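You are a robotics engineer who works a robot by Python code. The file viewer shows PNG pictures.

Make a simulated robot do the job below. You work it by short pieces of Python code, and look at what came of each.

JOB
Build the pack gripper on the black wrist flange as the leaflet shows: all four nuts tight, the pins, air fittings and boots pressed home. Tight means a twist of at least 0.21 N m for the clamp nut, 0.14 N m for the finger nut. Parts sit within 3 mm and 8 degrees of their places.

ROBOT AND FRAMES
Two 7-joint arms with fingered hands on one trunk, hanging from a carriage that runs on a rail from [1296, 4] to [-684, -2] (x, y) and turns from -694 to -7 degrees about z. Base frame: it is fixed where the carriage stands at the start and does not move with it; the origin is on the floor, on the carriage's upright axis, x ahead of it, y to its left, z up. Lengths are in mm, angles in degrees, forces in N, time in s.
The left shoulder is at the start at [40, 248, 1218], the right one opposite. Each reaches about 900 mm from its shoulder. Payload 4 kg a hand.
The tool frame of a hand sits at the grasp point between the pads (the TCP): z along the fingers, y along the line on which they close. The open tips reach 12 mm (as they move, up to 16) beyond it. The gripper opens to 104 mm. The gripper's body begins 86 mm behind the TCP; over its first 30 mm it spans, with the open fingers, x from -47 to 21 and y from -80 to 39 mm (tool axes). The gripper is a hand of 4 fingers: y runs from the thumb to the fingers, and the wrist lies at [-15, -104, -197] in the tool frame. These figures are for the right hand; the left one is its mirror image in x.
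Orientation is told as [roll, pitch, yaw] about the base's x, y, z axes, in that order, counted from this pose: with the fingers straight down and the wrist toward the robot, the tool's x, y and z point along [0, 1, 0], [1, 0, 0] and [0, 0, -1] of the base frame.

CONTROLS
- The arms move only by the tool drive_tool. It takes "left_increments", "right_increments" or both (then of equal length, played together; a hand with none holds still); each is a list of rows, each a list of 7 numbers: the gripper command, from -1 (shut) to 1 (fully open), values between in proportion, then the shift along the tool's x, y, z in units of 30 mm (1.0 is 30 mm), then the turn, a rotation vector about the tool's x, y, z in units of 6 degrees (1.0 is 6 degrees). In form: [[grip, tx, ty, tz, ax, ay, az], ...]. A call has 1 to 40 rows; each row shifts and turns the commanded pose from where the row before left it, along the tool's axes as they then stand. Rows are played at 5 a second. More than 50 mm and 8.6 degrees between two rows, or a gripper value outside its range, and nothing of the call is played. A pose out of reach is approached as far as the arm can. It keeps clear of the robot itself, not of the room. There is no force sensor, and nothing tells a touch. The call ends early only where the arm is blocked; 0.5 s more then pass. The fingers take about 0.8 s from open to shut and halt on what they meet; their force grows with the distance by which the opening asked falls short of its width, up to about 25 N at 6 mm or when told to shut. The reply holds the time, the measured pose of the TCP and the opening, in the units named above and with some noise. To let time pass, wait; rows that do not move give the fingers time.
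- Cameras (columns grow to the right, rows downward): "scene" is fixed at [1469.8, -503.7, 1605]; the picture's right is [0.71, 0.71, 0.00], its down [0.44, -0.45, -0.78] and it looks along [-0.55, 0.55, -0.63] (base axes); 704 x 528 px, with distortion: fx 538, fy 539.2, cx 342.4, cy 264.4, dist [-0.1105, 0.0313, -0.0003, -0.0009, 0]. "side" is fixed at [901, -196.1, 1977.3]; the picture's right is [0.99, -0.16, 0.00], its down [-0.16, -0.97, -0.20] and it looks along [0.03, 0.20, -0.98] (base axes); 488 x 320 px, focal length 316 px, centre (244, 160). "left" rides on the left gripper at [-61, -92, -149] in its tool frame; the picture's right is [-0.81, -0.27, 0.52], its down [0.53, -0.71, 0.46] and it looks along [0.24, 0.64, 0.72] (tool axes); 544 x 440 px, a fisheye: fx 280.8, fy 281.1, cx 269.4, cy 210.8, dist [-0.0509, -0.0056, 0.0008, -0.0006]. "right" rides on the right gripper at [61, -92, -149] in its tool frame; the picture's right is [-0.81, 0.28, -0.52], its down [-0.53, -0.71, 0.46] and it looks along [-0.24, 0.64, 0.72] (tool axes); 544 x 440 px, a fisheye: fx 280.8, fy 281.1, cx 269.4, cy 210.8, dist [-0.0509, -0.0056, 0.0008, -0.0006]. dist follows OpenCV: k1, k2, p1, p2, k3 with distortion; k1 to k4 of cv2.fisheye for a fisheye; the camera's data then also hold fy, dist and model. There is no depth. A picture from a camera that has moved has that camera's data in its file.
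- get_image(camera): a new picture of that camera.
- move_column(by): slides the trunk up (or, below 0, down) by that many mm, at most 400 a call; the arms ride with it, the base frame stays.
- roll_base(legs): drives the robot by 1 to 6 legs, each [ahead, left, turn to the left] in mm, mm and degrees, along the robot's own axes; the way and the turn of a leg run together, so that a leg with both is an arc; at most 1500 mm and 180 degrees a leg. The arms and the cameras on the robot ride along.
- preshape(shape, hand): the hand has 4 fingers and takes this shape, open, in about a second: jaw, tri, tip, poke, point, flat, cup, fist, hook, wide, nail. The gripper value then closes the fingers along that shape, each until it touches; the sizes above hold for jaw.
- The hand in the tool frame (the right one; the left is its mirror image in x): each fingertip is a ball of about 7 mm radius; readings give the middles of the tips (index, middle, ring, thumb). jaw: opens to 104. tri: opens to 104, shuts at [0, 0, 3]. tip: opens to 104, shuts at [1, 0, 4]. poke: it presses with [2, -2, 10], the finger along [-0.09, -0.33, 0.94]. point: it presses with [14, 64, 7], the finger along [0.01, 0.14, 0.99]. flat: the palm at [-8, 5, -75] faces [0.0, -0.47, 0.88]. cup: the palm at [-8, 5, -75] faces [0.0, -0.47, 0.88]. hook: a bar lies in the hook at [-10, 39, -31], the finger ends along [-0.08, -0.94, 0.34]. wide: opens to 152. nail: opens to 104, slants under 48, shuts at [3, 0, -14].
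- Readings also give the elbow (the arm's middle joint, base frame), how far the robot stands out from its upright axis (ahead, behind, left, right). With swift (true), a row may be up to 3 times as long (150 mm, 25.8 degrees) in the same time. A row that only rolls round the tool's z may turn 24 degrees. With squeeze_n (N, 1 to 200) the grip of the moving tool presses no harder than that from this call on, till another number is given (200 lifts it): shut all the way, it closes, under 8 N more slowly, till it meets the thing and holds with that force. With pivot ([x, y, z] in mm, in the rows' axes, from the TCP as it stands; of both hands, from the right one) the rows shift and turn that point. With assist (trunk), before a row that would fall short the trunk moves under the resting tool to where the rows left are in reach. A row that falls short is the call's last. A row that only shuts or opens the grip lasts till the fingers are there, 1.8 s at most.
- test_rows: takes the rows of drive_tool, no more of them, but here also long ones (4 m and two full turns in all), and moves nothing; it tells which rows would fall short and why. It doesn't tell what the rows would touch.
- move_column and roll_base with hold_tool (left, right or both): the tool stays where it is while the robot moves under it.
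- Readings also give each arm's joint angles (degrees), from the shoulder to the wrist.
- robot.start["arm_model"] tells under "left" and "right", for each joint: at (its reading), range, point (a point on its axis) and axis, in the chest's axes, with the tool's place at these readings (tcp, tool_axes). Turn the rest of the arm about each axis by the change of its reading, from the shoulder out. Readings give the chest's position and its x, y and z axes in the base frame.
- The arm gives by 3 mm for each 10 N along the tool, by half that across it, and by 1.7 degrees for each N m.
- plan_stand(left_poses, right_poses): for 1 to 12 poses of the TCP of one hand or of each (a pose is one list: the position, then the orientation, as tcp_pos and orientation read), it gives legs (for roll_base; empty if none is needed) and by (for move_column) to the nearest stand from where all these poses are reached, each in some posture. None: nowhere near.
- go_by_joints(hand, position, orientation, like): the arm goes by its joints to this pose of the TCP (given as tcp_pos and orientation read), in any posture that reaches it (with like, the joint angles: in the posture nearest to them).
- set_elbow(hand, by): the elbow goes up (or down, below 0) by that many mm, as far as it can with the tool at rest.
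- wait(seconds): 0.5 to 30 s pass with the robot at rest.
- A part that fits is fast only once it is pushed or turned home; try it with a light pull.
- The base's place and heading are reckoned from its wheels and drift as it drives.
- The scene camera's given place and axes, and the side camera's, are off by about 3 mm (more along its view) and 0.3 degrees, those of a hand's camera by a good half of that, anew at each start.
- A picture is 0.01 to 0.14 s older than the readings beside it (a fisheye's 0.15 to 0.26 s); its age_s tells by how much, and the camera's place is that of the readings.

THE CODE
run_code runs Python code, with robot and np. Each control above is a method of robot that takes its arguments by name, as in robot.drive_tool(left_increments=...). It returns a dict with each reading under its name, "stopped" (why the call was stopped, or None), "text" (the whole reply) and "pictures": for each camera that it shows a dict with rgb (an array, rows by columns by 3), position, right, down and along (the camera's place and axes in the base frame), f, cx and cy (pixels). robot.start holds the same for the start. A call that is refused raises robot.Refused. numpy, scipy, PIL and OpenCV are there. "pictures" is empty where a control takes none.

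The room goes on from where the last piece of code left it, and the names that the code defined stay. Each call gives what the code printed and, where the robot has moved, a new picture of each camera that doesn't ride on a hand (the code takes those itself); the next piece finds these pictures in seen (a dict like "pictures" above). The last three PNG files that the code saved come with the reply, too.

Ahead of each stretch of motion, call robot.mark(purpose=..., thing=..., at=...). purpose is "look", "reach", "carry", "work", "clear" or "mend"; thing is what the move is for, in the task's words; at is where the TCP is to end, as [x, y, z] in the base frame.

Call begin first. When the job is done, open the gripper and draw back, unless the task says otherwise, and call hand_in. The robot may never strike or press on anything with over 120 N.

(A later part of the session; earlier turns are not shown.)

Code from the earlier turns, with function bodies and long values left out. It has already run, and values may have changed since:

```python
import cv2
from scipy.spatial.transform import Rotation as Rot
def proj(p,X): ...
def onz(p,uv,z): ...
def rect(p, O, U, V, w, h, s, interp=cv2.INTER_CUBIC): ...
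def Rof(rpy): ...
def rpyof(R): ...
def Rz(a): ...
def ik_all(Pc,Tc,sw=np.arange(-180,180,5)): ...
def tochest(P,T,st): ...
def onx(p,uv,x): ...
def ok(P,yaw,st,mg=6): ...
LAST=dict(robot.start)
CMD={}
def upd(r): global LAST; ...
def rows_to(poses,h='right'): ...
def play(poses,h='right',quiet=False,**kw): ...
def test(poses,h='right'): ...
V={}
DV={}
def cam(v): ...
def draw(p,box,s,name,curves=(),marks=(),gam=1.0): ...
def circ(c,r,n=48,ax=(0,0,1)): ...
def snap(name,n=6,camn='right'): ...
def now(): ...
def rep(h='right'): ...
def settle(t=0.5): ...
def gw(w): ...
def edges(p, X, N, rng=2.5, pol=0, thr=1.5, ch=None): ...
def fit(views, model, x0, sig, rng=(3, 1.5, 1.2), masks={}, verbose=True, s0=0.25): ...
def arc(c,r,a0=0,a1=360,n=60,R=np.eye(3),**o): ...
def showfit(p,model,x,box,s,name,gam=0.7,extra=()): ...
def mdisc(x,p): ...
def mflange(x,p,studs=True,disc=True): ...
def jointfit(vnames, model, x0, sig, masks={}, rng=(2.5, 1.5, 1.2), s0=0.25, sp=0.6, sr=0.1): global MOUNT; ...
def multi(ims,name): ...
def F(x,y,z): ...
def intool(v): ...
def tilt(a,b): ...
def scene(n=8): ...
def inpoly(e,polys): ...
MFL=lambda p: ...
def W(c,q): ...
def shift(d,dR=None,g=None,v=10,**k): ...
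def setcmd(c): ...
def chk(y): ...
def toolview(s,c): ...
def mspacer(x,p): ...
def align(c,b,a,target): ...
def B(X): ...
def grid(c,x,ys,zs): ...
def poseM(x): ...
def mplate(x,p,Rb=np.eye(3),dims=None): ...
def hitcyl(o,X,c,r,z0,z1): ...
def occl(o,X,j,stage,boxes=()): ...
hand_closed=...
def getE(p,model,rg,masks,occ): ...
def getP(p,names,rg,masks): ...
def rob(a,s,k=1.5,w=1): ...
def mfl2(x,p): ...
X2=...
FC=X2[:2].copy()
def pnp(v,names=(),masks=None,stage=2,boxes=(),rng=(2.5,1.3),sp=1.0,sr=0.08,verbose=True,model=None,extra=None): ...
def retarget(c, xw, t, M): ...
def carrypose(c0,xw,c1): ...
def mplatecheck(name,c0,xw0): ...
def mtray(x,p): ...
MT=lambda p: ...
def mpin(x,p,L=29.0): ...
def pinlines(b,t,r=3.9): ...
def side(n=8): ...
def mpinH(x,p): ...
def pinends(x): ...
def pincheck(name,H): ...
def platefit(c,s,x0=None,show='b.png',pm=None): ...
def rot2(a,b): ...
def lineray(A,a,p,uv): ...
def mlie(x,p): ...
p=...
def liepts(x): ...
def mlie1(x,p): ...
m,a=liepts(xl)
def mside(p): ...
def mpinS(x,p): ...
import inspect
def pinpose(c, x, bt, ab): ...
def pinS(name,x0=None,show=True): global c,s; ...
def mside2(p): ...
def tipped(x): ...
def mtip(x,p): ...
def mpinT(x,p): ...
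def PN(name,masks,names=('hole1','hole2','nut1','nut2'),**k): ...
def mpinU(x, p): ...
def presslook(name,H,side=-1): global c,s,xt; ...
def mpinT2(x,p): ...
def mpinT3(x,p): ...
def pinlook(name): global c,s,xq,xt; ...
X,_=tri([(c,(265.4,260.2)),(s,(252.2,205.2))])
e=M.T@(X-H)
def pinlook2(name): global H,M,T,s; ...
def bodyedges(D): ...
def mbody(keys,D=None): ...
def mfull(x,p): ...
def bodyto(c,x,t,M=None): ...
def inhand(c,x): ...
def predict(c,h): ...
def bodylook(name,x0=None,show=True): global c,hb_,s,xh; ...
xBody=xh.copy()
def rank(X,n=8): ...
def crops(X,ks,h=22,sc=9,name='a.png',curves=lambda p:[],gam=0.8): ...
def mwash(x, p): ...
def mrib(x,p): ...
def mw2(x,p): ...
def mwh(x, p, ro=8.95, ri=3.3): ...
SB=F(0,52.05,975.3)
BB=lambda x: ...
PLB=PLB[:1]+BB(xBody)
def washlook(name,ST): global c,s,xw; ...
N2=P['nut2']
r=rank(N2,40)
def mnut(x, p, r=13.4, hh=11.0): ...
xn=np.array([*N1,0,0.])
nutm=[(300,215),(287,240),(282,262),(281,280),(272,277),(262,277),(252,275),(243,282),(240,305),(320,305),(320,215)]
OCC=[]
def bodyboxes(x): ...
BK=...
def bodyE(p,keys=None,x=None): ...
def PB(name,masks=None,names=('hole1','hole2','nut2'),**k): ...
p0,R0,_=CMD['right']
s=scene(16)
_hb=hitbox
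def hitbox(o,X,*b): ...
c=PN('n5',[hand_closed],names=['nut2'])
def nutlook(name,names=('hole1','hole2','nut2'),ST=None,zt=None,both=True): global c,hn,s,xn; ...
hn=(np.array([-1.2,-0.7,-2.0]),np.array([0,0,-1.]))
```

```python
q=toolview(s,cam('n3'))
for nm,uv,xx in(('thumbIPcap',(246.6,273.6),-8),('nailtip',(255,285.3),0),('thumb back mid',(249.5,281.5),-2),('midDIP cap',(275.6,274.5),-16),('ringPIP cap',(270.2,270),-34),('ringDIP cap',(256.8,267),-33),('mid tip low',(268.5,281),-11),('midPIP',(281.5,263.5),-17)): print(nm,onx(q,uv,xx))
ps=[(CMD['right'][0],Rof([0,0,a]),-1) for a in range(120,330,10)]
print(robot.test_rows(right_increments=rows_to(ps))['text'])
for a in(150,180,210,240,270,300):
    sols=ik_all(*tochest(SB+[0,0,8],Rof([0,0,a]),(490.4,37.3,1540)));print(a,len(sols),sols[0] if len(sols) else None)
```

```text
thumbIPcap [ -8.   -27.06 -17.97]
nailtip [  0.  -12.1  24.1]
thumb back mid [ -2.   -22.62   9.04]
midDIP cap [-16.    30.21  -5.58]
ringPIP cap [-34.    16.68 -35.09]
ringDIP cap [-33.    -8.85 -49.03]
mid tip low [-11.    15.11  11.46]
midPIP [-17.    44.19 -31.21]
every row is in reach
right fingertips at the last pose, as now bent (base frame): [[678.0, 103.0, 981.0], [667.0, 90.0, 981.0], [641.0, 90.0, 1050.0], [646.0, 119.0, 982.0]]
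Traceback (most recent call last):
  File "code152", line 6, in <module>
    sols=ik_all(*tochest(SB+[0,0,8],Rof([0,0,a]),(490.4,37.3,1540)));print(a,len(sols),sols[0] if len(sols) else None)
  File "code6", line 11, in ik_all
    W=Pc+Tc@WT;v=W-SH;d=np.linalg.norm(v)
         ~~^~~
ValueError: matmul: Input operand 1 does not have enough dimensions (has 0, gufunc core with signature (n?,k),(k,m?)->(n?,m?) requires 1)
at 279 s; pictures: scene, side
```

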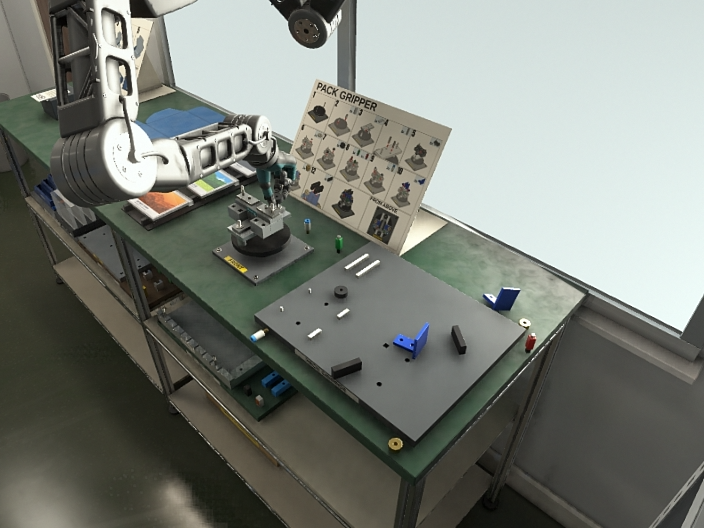

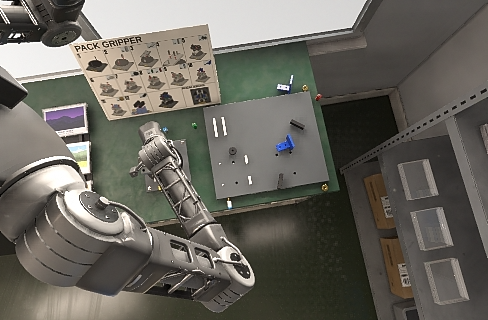

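```python
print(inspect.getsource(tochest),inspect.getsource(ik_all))
shift([-0.2,-0.1,-5],v=2.0);settle();nutlook('n7',ST=SB)
```

```text
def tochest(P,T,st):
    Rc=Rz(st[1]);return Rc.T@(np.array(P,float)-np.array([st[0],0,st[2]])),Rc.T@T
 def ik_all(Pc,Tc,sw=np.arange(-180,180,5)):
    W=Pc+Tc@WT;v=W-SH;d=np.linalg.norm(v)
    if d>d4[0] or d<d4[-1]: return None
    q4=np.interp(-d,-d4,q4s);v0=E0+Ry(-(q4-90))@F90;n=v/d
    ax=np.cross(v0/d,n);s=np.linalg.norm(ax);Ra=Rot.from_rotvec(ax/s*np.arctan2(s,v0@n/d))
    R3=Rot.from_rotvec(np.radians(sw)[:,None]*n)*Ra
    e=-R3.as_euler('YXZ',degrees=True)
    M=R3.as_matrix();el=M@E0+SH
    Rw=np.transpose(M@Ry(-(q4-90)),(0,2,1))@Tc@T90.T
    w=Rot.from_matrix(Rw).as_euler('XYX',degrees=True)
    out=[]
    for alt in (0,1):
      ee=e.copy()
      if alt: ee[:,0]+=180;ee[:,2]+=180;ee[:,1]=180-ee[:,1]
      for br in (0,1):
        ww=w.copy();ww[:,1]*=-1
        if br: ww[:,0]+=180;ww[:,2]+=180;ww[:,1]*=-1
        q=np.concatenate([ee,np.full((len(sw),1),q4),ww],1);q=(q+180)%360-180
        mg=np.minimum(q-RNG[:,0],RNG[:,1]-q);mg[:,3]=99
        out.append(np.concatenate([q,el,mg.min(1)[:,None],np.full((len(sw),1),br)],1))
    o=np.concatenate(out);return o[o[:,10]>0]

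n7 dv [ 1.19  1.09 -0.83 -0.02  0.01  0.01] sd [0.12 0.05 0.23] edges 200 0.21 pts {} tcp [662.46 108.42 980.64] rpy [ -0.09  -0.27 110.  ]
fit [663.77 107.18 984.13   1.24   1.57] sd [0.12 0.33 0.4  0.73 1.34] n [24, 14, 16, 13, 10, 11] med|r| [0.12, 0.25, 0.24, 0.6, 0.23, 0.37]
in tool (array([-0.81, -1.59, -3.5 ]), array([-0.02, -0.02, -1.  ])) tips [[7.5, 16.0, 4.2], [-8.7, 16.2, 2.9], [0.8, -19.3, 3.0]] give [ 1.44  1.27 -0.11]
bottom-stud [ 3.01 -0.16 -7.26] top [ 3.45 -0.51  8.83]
at 281 s; pictures: scene, side, a.png
```

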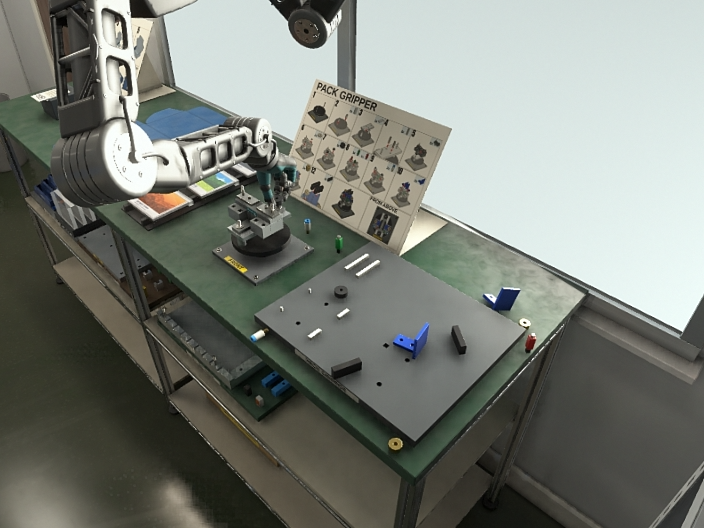

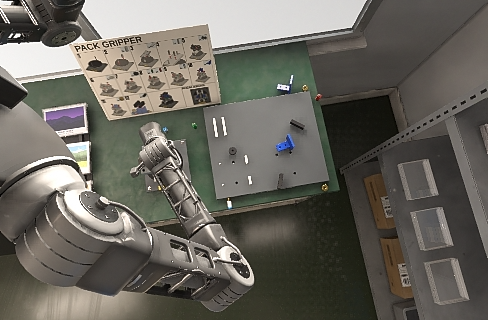

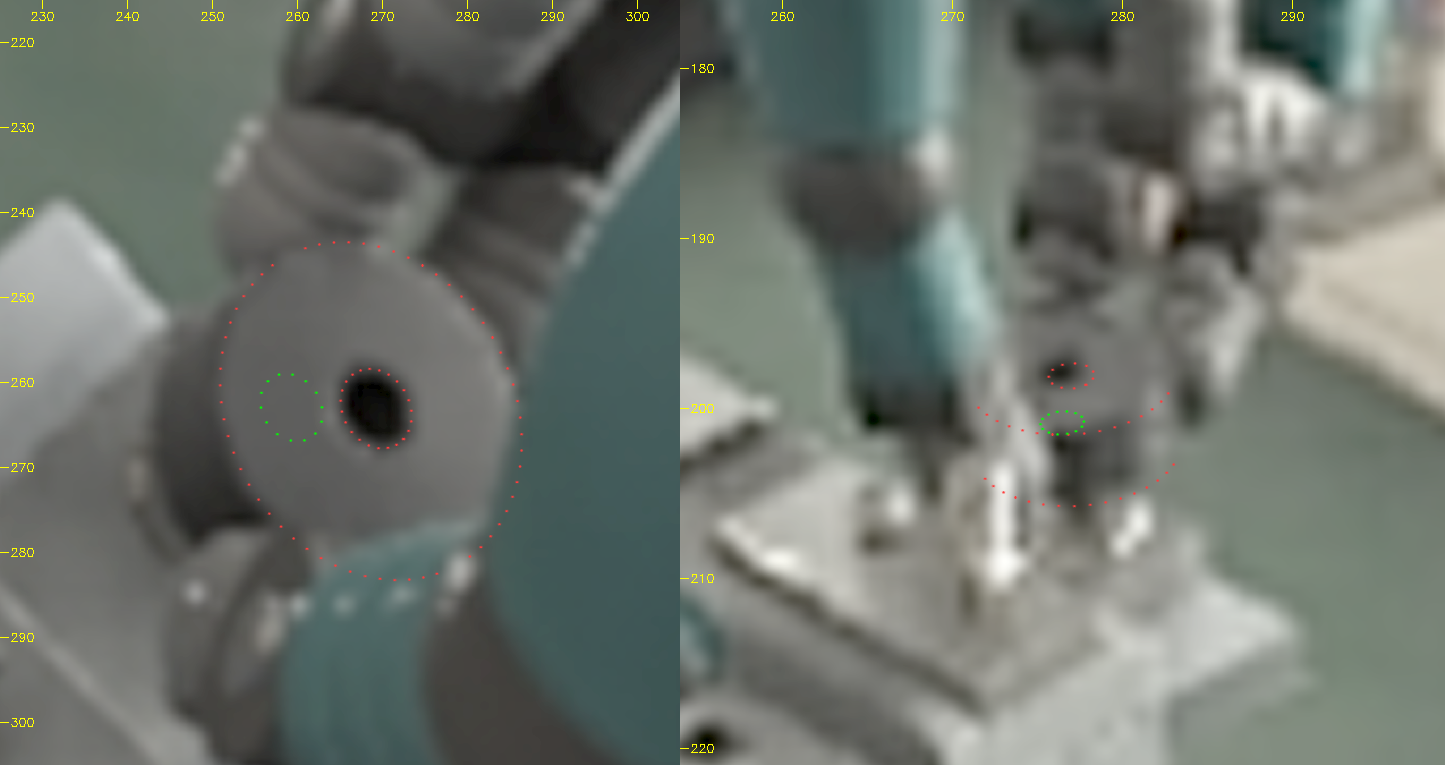

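```python
WT=np.array([-15,-104,-197.])
for k in('n5','n6','n7'):
    cc=pnp(k,[],masks=[hand_closed],boxes=PLB,rng=(4,2.5,1.3),sp=2)
    xb_=fit([cc],lambda x,p:bodyE(cc,x=xBody) if False else mbody(BK)(x,p),xBody,[1,1,1,2,2,1],masks={0:[hand_closed]},rng=(3,2,1.2))
multi([showfit(cam(k),mbody(BK),xBody,(60,200,330,440),3.3,'a.png',0.8,extra=[(q[0],(0,255,0)) for q in mfl2(X2,cam(k))]) for k in('n6','n7')],'a.png')
```

```text
n5 dv [-1.19 -0.11  0.05 -0.07  0.03 -0.  ] sd [0.23 0.2  0.24] edges 117 0.17 pts {} tcp [658.76 107.77 991.88] rpy [  0.06  -0.22 109.96]
fit [660.69  55.86 951.15   0.8    0.11   0.68] sd [0.09 0.16 0.25 0.33 0.18 0.06] n [18, 18, 5, 5, 5, 5, 5, 5, 5, 5, 20, 20, 12, 12, 12, 12, 6, 0, 11, 14, 10, 0, 9, 8, 18, 20] med|r| [0.19, 0.18, 0.12, 0.28, 0.17, 0.23, 0.37, 0.06, 0.21, 0.16, 0.34, 0.11, 0.16, 0.05, 0.09, 0.16, 0.16, None, 0.63, 0.23, 0.45, None, 0.27, 0.64, 0.5, 0.41]
n6 dv [-1.65  1.75 -0.38 -0.05  0.03 -0.01] sd [0.22 0.19 0.23] edges 114 0.17 pts {} tcp [658.96 108.83 985.15] rpy [  0.09  -0.2  109.99]
fit [660.7   55.93 951.04   0.65  -0.04   0.67] sd [0.1  0.17 0.27 0.36 0.2  0.06] n [18, 18, 5, 5, 5, 5, 5, 5, 5, 5, 20, 20, 12, 12, 12, 12, 4, 0, 11, 14, 7, 0, 6, 9, 19, 20] med|r| [0.16, 0.22, 0.28, 0.28, 0.21, 0.1, 0.36, 0.21, 0.18, 0.15, 0.26, 0.09, 0.22, 0.09, 0.06, 0.26, 0.23, None, 0.47, 0.25, 0.6, None, 0.67, 0.73, 0.33, 0.41]
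n7 dv [-2.37  1.21 -1.12 -0.05  0.05 -0.02] sd [0.23 0.19 0.24] edges 110 0.18 pts {} tcp [658.91 108.54 980.35] rpy [ -0.05  -0.25 109.97]
fit [660.3   55.36 950.96  -0.16   0.01   0.69] sd [0.09 0.22 0.28 0.44 0.19 0.07] n [18, 18, 5, 5, 5, 5, 5, 5, 5, 5, 20, 20, 12, 12, 12, 12, 3, 0, 9, 14, 7, 0, 8, 9, 17, 19] med|r| [0.18, 0.29, 0.11, 0.15, 0.09, 0.29, 0.39, 0.22, 0.2, 0.15, 0.33, 0.1, 0.16, 0.12, 0.29, 0.28, 1.43, None, 0.75, 0.24, 0.59, None, 0.87, 0.82, 0.41, 0.26]
at 281 s; pictures: a.png
```

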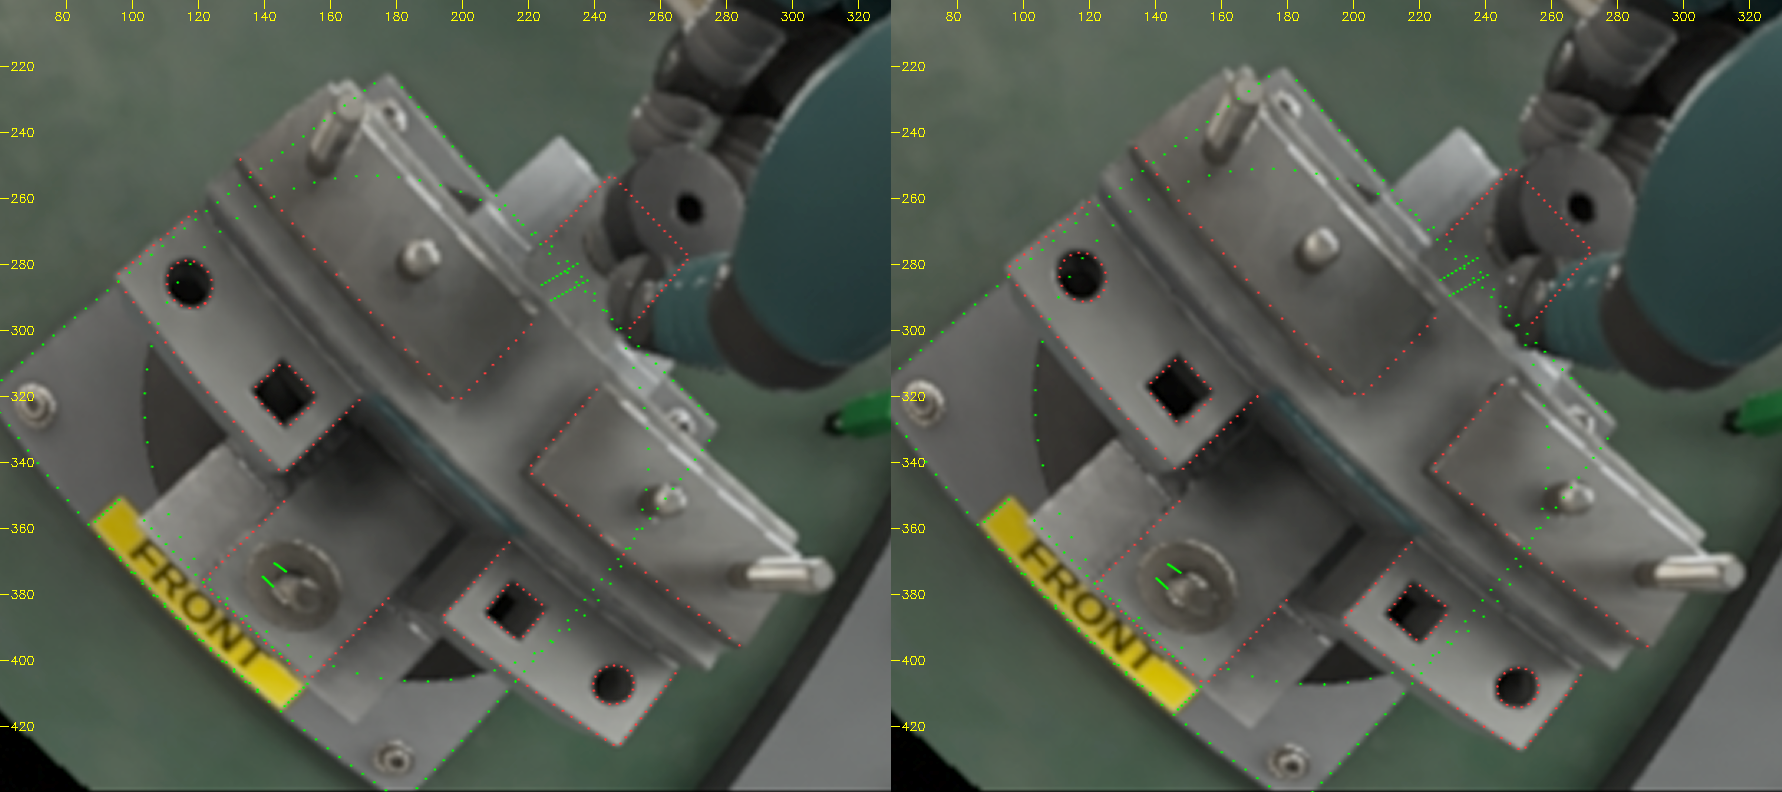

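```python
src=inspect.getsource(pnp).replace("extra=None):","extra=None,init=None):").replace("dv=np.array([0.9,-0.5,-0.7,-0.04,0,0]);d0=dv.copy()","dv=np.array([0.9,-0.5,-0.7,-0.04,0,0]) if init is None else np.array(init,float);d0=dv.copy()")
exec(src)
def PB(name,masks=None,names=('hole1','hole2','nut2'),verbose=True):
    m=masks or [hand_closed]
    pnp(name,[],masks=m,boxes=PLB,rng=(5,3,1.5),sp=2.5,verbose=False,init=[0,0.3,-0.7,-0.03,0.03,0]);ini=DV[name].copy();ini[3:]=[-0.03,0.03,0]
    bodyE.o=V[name]['position'];r=pnp(name,list(names),masks=m,boxes=PLB,extra=bodyE,init=ini,rng=(2,1.3),verbose=verbose);bodyE.o=None;return r
hn=(np.array([-1.0,-1.1,-2.6]),np.array([0,0,-1.]));nutlook('n7',ST=SB)
```

```text
n7 dv [-1.8   1.25 -1.56 -0.03  0.18 -0.03] sd [0.07 0.04 0.13] edges 356 0.25 pts {} tcp [659.47 108.58 979.91] rpy [  0.07  -0.32 109.96]
fit [660.87 107.65 983.     1.32   0.84] sd [0.11 0.28 0.33 0.73 1.27] n [24, 14, 16, 10, 9, 10] med|r| [0.11, 0.19, 0.31, 0.29, 0.28, 0.13]
in tool (array([-0.99, -1.34, -3.1 ]), array([-0.  , -0.02, -1.  ])) tips [[7.5, 16.0, 4.2], [-8.7, 16.2, 2.9], [0.8, -19.3, 3.0]] give [-1.55  1.43 -0.84]
bottom-stud [ 0.32  0.32 -8.4 ] top [ 0.55 -0.05  7.7 ]
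at 281 s; pictures: a.png
```

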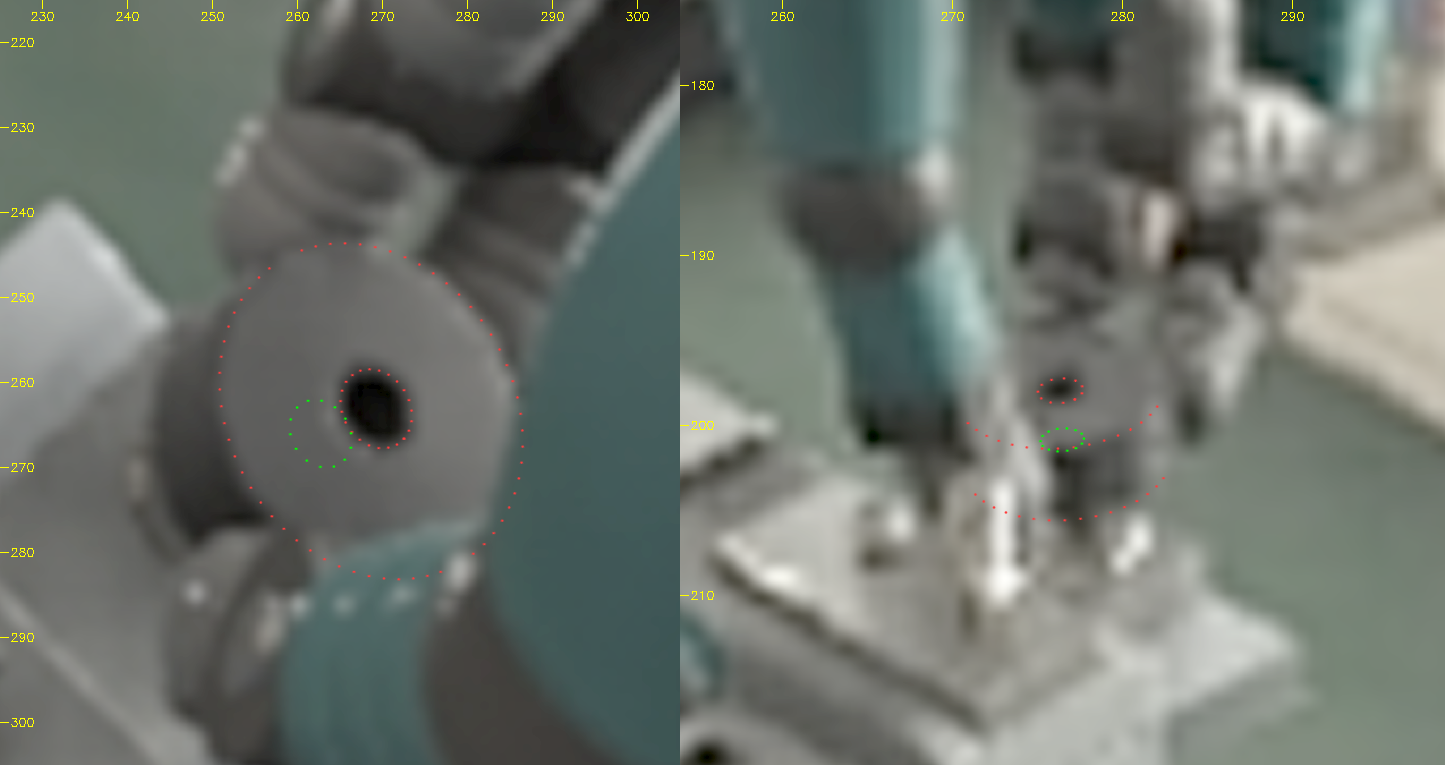

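```python
shift([-0.1,-0.3,-4],v=1.6);settle();nutlook('n8',ST=SB)
```

```text
n8 dv [-2.28  0.18 -1.62 -0.03  0.12  0.04] sd [0.07 0.04 0.13] edges 365 0.25 pts {} tcp [659.11 108.68 977.16] rpy [  0.01  -0.42 109.98]
fit [660.4  108.23 980.62   1.56   1.34] sd [0.1  0.27 0.33 0.72 1.2 ] n [24, 13, 18, 9, 5, 11] med|r| [0.11, 0.1, 0.36, 0.22, 0.22, 0.11]
in tool (array([-1.06, -0.84, -3.47]), array([-0.01, -0.03, -1.  ])) tips [[7.6, 16.0, 5.6], [-8.7, 16.2, 2.9], [0.2, -17.9, 2.8]] give [-1.81  1.83  0.41]
bottom-stud [ -0.29   0.98 -10.77] top [0.09 0.54 5.32]
at 282 s; pictures: scene, side, a.png
```

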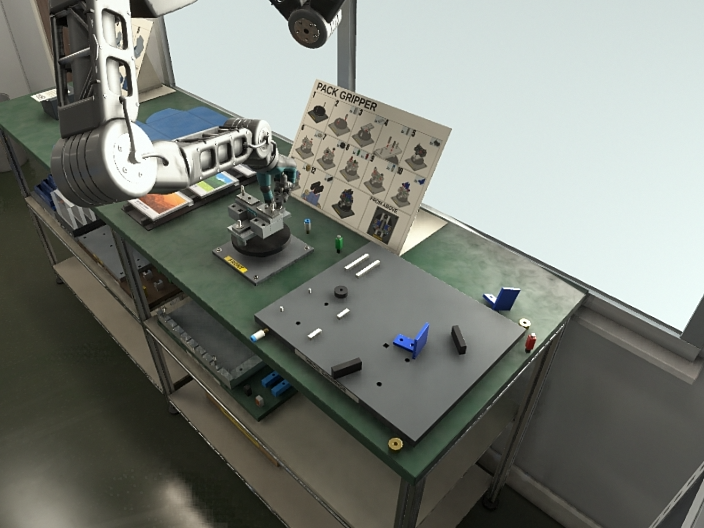

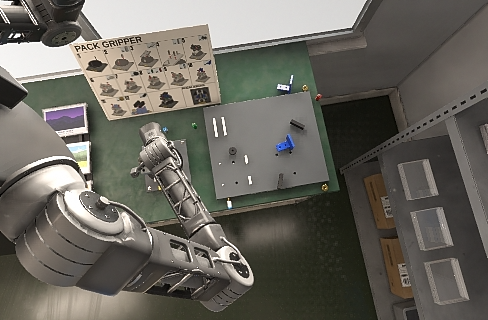

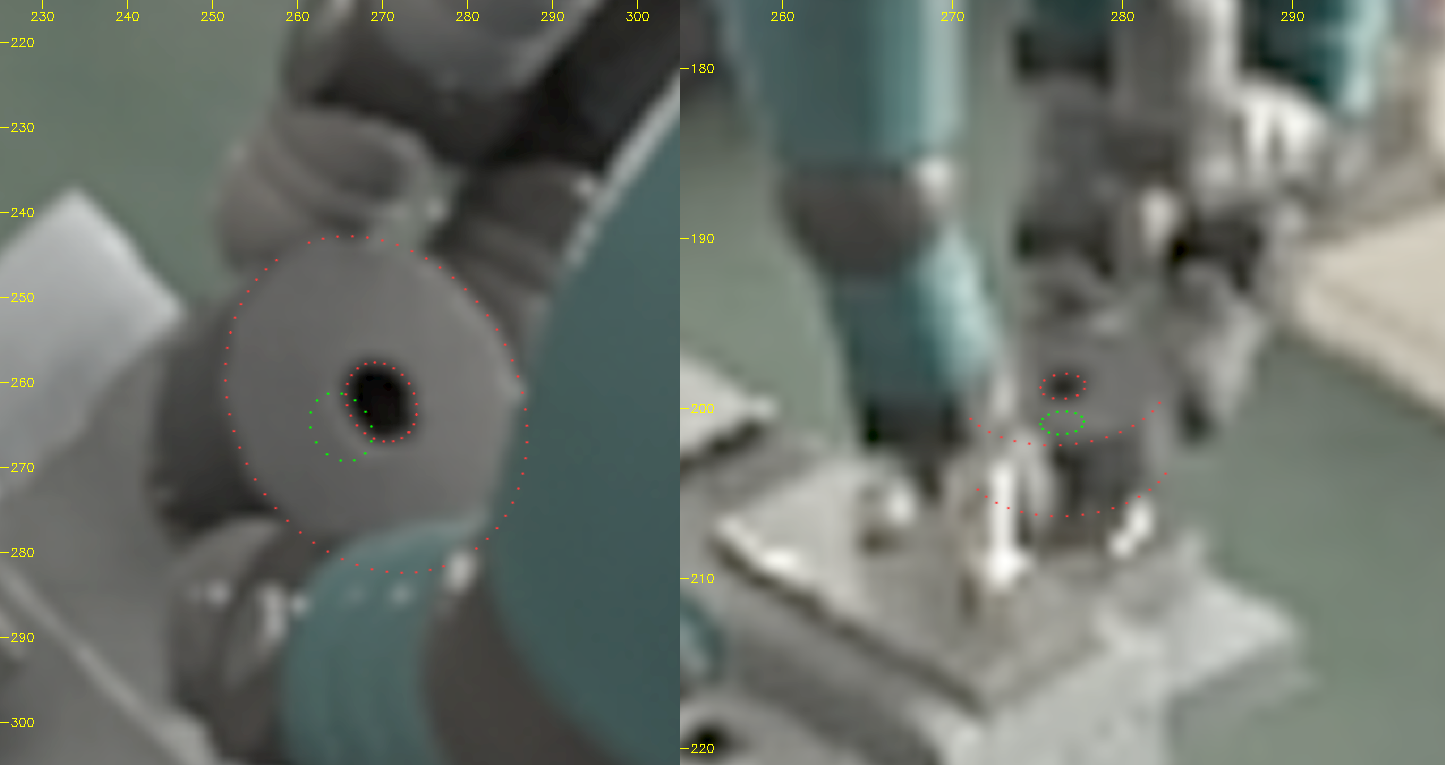

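```python
A=[];b=[];nm=[]
for k,v in V.items():
    if k in DV and v.get('stand')==1 and 'tcp' in v and 'cmd' in v:
        cc=cam(k)
        if np.linalg.norm(cc['tcp'][:2]-FC[:2])<120 and cc['R'][2,2]<-0.98:
            A.append(np.hstack([np.eye(3)[:2,:2],cc['R'][:2,:2]]));b.append(DV[k][:2]);nm.append((k,round(rpyof(cc['R'])[2]),DV[k][:3].round(1).tolist()))
x_,*_=np.linalg.lstsq(np.vstack(A),np.concatenate(b),rcond=None);print(x_,np.std(np.vstack(A)@x_-np.concatenate(b)))
for lo,hi in((-10,15),(25,40),(45,70),(85,95),(105,115)):
    d=np.array([n[2] for n in nm if lo<=n[1]<=hi]);print(lo,hi,len(d),d.mean(0),d.std(0),x_[:2]+Rof([0,0,(lo+hi)/2])[:2,:2]@x_[2:])
KD=x_.copy()
```

```text
[-0.68 -1.14 -0.27  1.79] 0.6318878638727864
-10 15 8 [ 0.95 -1.26 -0.62] [0.39 0.81 0.24] [ 1.11 -1.33]
25 40 3 [ 0.8  -0.97 -1.57] [0.36 0.05 0.54] [ 0.97 -0.41]
45 70 23 [ 0.71  0.21 -0.92] [0.64 0.64 0.72] [0.5  0.22]
85 95 9 [-0.29  0.49 -0.73] [0.54 0.59 0.68] [-0.41  0.65]
105 115 5 [-1.58  0.64 -0.74] [0.49 0.73 0.72] [-1.04  0.63]
at 282 s; pictures: none, as the robot has not moved
```

```python
def turnposes(dpsi,piv,dz=0.,step=8.,g=-1,p0=None,R0=None):
    p0=CMD['right'][0] if p0 is None else p0;R0=CMD['right'][1] if R0 is None else R0
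    cw=p0+R0@np.array([piv[0],piv[1],0.]);n=int(np.ceil(abs(dpsi)/step))+1;st=np.ones(n);st[0]=st[-1]=0.5;u=np.cumsum(st)/st.sum()
    return [(cw+Rz(dpsi*t)@(p0-cw)+[0,0,dz*t],Rz(dpsi*t)@R0,g) for t in u]
robot.mark(purpose='work',thing='clamp nut',at=[float(v) for v in CMD['right'][0]])
shift([0,-0.4,0.3])
ps=turnposes(-130,(-1.3,0.6),dz=-0.5);test(ps);play(ps,quiet=True);settle();rep()
nutlook('n9',ST=SB,both=False)
```

```text
every row is in reach
right fingertips at the last pose, as now bent (base frame): [[679.0, 111.0, 972.0], [674.0, 95.0, 973.0], [649.0, 86.0, 1042.0], [645.0, 116.0, 974.0]]
t 287.4 tcp [661.56 108.79 978.23] rpy [  0.06   0.26 -19.82] err [-0.26 -0.09  1.68] [0.14 0.22 0.18] w 19.2 q [-25.5, -2.2, -51.2, 98.6, -56.1, -95.4, 107.6] Lelb [520.0, 364.5, 1287.8] chest z 1540.5
  tips [[10.1, 15.1, 4.5], [-9.2, 16.3, 4.1], [-25.1, -4.4, -65.2], [1.3, -19.1, 2.9]]
n9 dv [ 1.21 -1.84 -2.12 -0.02 -0.04 -0.09] sd [0.11 0.14 0.16] edges 173 0.18 pts {'hole2': (0.1, -0.2), 'nut2': (0.1, -0.1)} tcp [662.77 106.96 976.11] rpy [  0.05   0.21 -19.92]
fit [660.61 107.8  979.46  -1.46  -2.5 ] sd [0.3  0.4  0.64 1.51 1.3 ] n [23, 13, 4] med|r| [0.12, 0.23, 0.97]
in tool (array([ 0.07, -2.33, -3.34]), array([ 0.01, -0.05, -1.  ])) tips [[10.1, 15.1, 4.5], [-9.2, 16.3, 4.1], [1.3, -19.1, 2.9]] give [ 0.95 -1.93 -0.44]
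bottom-stud [  1.    -0.3  -11.92] top [0.29 0.11 4.16]
at 287 s; pictures: scene, side, a.png
```

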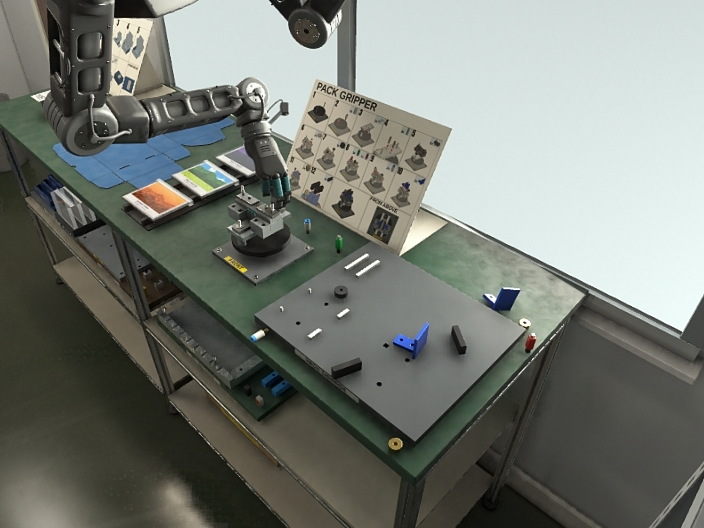

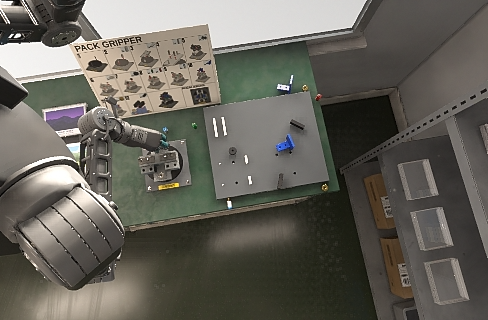

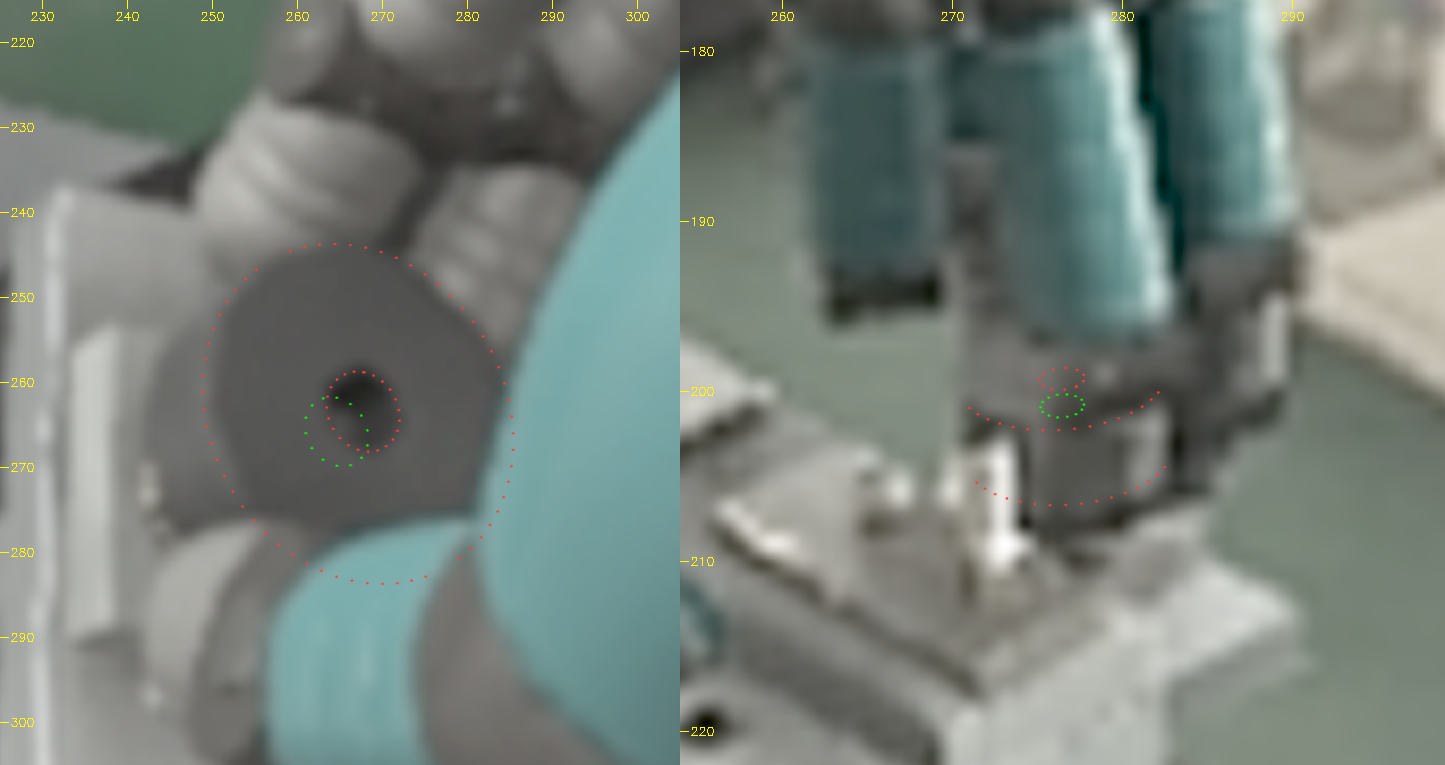

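```python
def rollrows(dpsi,g,step=20.):
    p,R,_=CMD['right'];n=int(np.ceil(abs(dpsi)/step))+1;st=np.ones(n);st[0]=st[-1]=0.5;u=np.cumsum(st)/st.sum()
    return [(p.copy(),R@Rz(-dpsi*t),g) for t in u]
def trueoff(R): return np.r_[KD[:2]+R[:2,:2]@KD[2:],0]
setcmd(c);p0,R0,_=CMD['right'];off0=trueoff(R0)
ps=[(p0,R0,gw(30)),(p0+[0,0,4],R0,gw(36)),(p0+[0,0,13],R0,gw(36)),(p0+[0,0,17],R0,gw(36))]
CM=list(CMD['right']);CMD['right']=list(ps[-1]);ps2=rollrows(210,gw(36));CMD['right']=CM
R1=ps2[-1][1];pg=np.array([SB[0],SB[1],979.5-1.2])-R1@[-0.3,-0.8,0]-(trueoff(R1)-off0)
ps3=[(pg+[0,0,12],R1,gw(36)),(pg+[0,0,4],R1,gw(35)),(pg,R1,gw(35))]
test(ps+ps2+ps3);play(ps+ps2+ps3,quiet=True);settle();rep();print(LAST['right_elbow'])
snap('n10',10);s=scene(16);c=PB('n10')
xn=fit([c],mnut,[SB[0],SB[1],979.5,0,0],[.3,.3,1.5,.3,.3],masks={0:[hand_closed]},rng=(3,2,1.2));print('nut in tool',c['R'].T@(xn[:3]-c['tcp']))
showfit(c,mnut,xn,(215,205,315,315),8,'a.png',0.6);showfit(c,mbody(BK),xBody,(0,0,544,440),2,'b.png',0.8);
```

```text
every row is in reach
right fingertips at the last pose, as now bent (base frame): [[649.0, 96.0, 975.0], [644.0, 115.0, 975.0], [661.0, 135.0, 1044.0], [681.0, 111.0, 976.0]]
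t 292.7 tcp [661.55 108.92 979.1 ] rpy [  -0.01    0.07 -169.99] err [-1.43  2.48  0.8 ] [-0.1  -0.24 -0.07] w 35.4 q [56.4, 24.0, -114.4, 98.6, 91.4, -50.3, -85.1] Lelb [522.0, 364.3, 1284.4] chest z 1540.5
  tips [[8.9, 25.0, 4.3], [-8.9, 24.6, 4.0], [-25.1, -6.7, -56.2], [0.0, -24.7, 3.3]]
[935.8, -106.8, 1359.6]
n10 dv [-1.5  -1.49 -0.5   0.    0.11 -0.02] sd [0.1  0.05 0.13] edges 373 0.24 pts {'hole2': (-0.1, 0.0)} tcp [660.05 107.43 978.6 ] rpy [  -0.03   -0.04 -170.01]
fit [660.31 107.69 979.5    0.     0.  ] sd [0.3 0.3 1.5 0.3 0.3] n [0, 0, 0] med|r| [None, None, None]
nut in tool [-0.22 -0.31 -0.9 ]
at 293 s; pictures: scene, side, a.png, b.png
```

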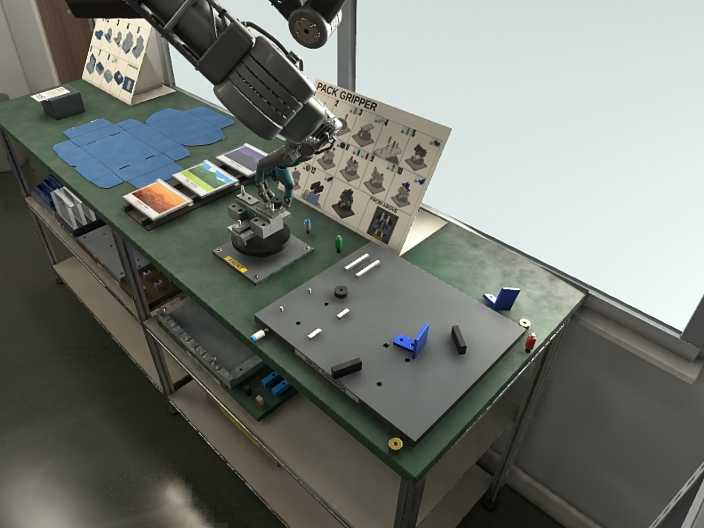

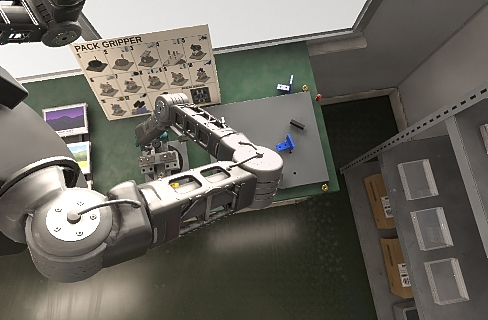

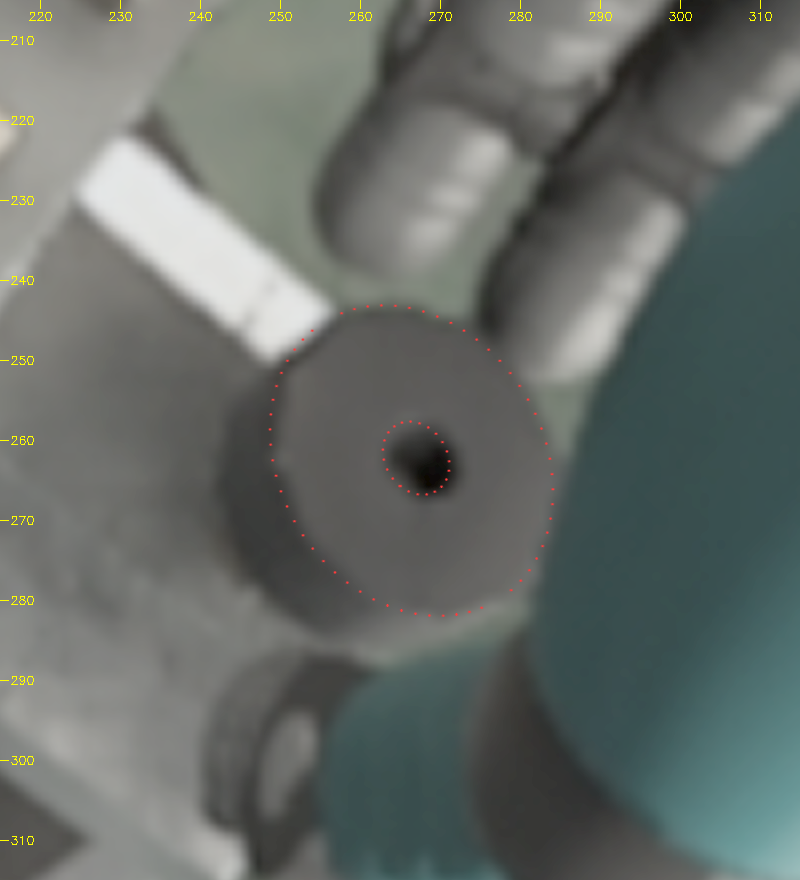

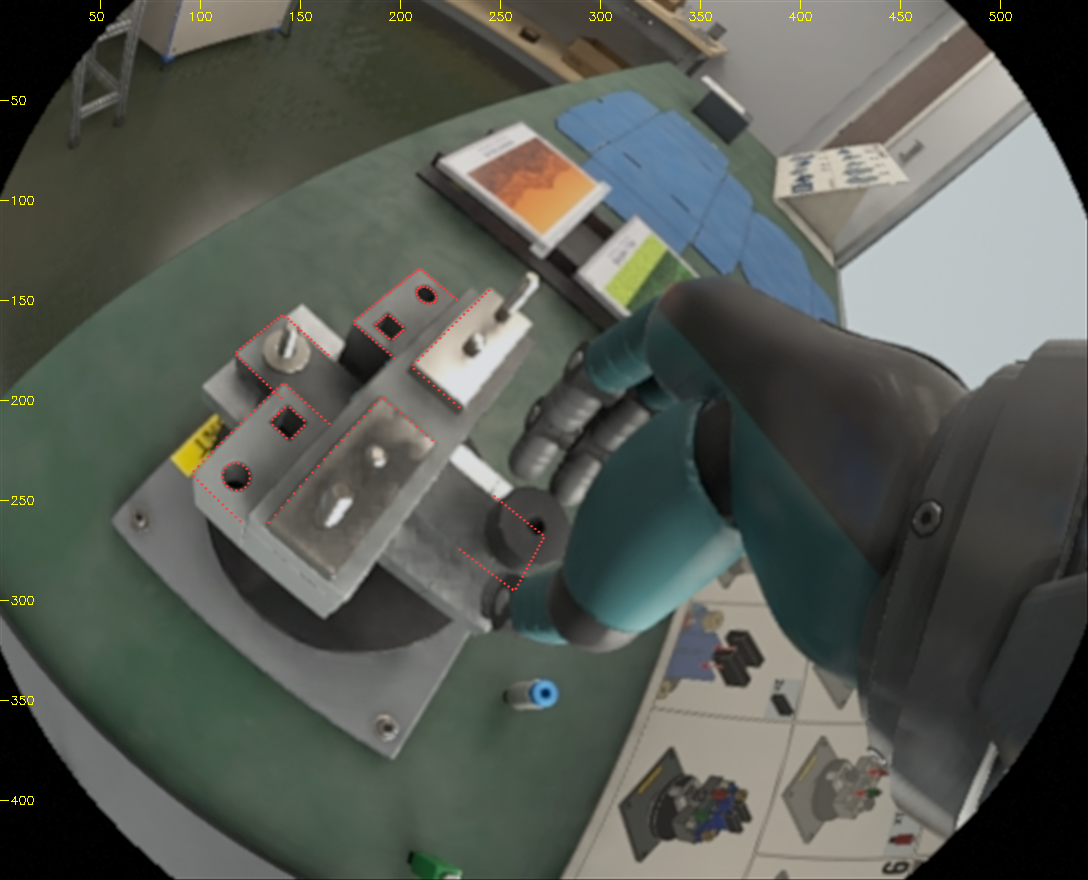

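```python
import matplotlib
p=cam('w8');a=arc(N2,13.4,0,360,180,thr=2);e,n,ok=edges(p,a[0],a[1],3,thr=2)
X=np.array([onz(p,q,N2[2]) for q in e])-N2;r=np.hypot(X[:,0],X[:,1]);th=np.arctan2(X[:,1],X[:,0])
A0=np.c_[np.ones_like(th),np.cos(th),np.sin(th)];rr=r-A0@np.linalg.lstsq(A0[ok],r[ok],rcond=None)[0];ok&=np.abs(rr)<0.7
print(r[ok].mean(),[(k,round(abs((rr*np.exp(1j*k*th))[ok].mean())*2,2)) for k in range(5,21)])
im=rect(p,N2,20,20) if False else None
def topdown(p,C,h=18,s=16):
    g=np.arange(-h,h,1/s);XX,YY=np.meshgrid(g,-g);u=proj(p,np.c_[XX.ravel()+C[0],YY.ravel()+C[1],np.full(XX.size,C[2])]).astype(np.float32)
    im=cv2.remap(p['rgb'],u[:,0].reshape(XX.shape),u[:,1].reshape(XX.shape),cv2.INTER_CUBIC);return (255*(np.clip(im/255.*1.6,0,1))**0.7).astype(np.uint8)
multi([topdown(cam('w8'),N2),topdown(cam('n9'),[SB[0],SB[1],979.5]),topdown(cam('n10'),[SB[0],SB[1],979.5])],'a.png')
```

```text
Traceback (most recent call last):
  File "code160", line 1, in <module>
    import matplotlib
ModuleNotFoundError: No module named 'matplotlib'
at 293 s; pictures: none, as the robot has not moved
```

```python
p=cam('w8');a=arc(N2,13.4,0,360,180,thr=2);e,n,ok=edges(p,a[0],a[1],3,thr=2)
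X=np.array([onz(p,q,N2[2]) for q in e])-N2;r=np.hypot(X[:,0],X[:,1]);th=np.arctan2(X[:,1],X[:,0])
A0=np.c_[np.ones_like(th),np.cos(th),np.sin(th)];rr=r-A0@np.linalg.lstsq(A0[ok],r[ok],rcond=None)[0];ok&=np.abs(rr)<0.7
print(r[ok].mean(),[(k,round(abs((rr*np.exp(1j*k*th))[ok].mean())*2,2)) for k in range(5,21)])
def topdown(p,C,h=18,s=16,gain=1.6):
    g=np.arange(-h,h,1/s);XX,YY=np.meshgrid(g,-g);u=proj(p,np.c_[XX.ravel()+C[0],YY.ravel()+C[1],np.full(XX.size,C[2])]).astype(np.float32)
    im=cv2.remap(p['rgb'],np.ascontiguousarray(u[:,0].reshape(XX.shape)),np.ascontiguousarray(u[:,1].reshape(XX.shape)),cv2.INTER_CUBIC);return (255*(np.clip(im/255.*gain,0,1))**0.7).astype(np.uint8)
multi([topdown(cam('w8'),N2),topdown(cam('n9'),[SB[0],SB[1],979.5]),topdown(cam('n10'),[SB[0],SB[1],979.5])],'a.png')
```

```text
13.498900274421185 [(5, np.float64(0.06)), (6, np.float64(0.04)), (7, np.float64(0.07)), (8, np.float64(0.04)), (9, np.float64(0.07)), (10, np.float64(0.08)), (11, np.float64(0.04)), (12, np.float64(0.12)), (13, np.float64(0.04)), (14, np.float64(0.04)), (15, np.float64(0.05)), (16, np.float64(0.03)), (17, np.float64(0.05)), (18, np.float64(0.03)), (19, np.float64(0.04)), (20, np.float64(0.04))]
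at 293 s; pictures: a.png
```

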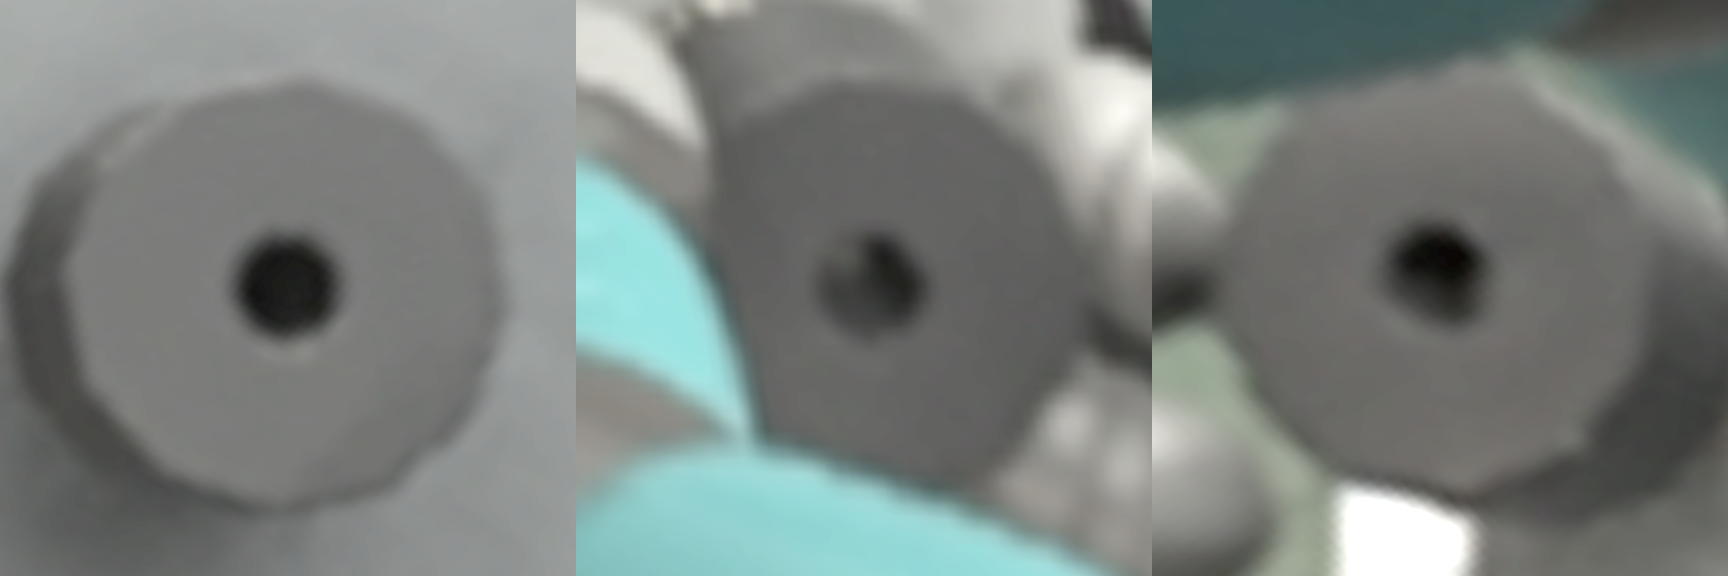

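```python
def spin(dpsi,piv,g=-1,step=12.,**kw):
    p,R,_=CMD['right'];n=int(np.ceil(abs(dpsi)/step))+1;st=np.ones(n);st[0]=st[-1]=0.5;a=-dpsi*st/st.sum()
    r=upd(robot.drive_tool(right_increments=[[float(g),0,0,0,0,0,float(x/6)] for x in a],pivot=[float(piv[0]),float(piv[1]),0.],**kw))
    if r['stopped']: print(r['text']);raise RuntimeError('stopped')
    pv=np.array([piv[0],piv[1],0.]);R1=R@Rz(-dpsi);CMD['right']=[p+R@pv-R1@pv,R1,g];return r
AX=np.array([SB[0]+0.2,SB[1]+0.45]);ZT=980.1
nq=c['R'].T@(np.r_[AX,ZT]-c['tcp']);print(nq)
p0,R0,_=CMD['right'];want=np.array([0.2,-1.0]);d=R0@np.r_[nq[:2]-want,0]
play([(p0+d,R0,gw(29)),(p0+d,R0,-1),(p0+d+[0,0,-0.7],R0,-1)],quiet=True,squeeze_n=8)
spin(-205,want+KD[2:]);settle();rep()
hn=(np.array([0.2,-1.0,-1.8]),np.array([0,0,-1.]))
def nutz(name,AXp,z0,show=True,mask=None):
    global c,s,xn
    snap(name,10);s=scene(12);c=PB(name)
    xn=fit([c],mnut,[AXp[0],AXp[1],z0,0,0],[.2,.2,1.5,.3,.3],masks={0:[mask or nutm]},rng=(3,2,1.2));print('nut top',xn[:3],'in tool',c['R'].T@(xn[:3]-c['tcp']),'tips',[LAST['right_fingertips'][i] for i in(0,1,3)],'give',c['tcp']-CMD['right'][0],'yaw err',np.degrees(Rot.from_matrix(c['R']@CMD['right'][1].T).as_rotvec()))
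    if show: multi([showfit(c,mnut,xn,(225,215,305,305),7,'a.png',0.6),topdown(c,xn[:3])],'a.png')
nutz('n11',AX,979.2)
```

```text
[-0.63 -0.58 -1.5 ]
t 299.4 tcp [660.09 108.1  979.59] rpy [  0.2   -0.06 -15.11] err [-0.79  0.72  1.98] [ 0.06 -0.29 -0.19] w 19.8 q [-26.6, -1.0, -51.6, 100.0, -57.3, -92.7, 104.3] Lelb [521.0, 367.6, 1287.8] chest z 1540.6
  tips [[9.3, 17.1, 4.3], [-9.4, 14.7, 4.2], [-25.0, -4.8, -66.0], [-0.1, -17.6, 2.3]]
n11 dv [ 1.87 -1.8  -2.46 -0.04 -0.05 -0.09] sd [0.11 0.14 0.15] edges 182 0.19 pts {'hole2': (0.3, -0.1), 'nut2': (0.0, -0.2)} tcp [661.96 106.3  977.13] rpy [  0.17  -0.12 -15.19]
fit [660.47 108.15 979.46  -0.    -0.06] sd [0.15 0.16 0.29 0.3  0.29] n [24, 17, 3] med|r| [0.08, 0.52, 1.04]
nut top [660.47 108.15 979.46] in tool [ 1.4  -1.92 -2.33] tips [[9.3, 17.1, 4.3], [-9.4, 14.7, 4.2], [-0.1, -17.6, 2.3]] give [ 1.07 -1.08 -0.48] yaw err [ 0.01 -0.34 -0.28]
at 299 s; pictures: scene, side, a.png
```

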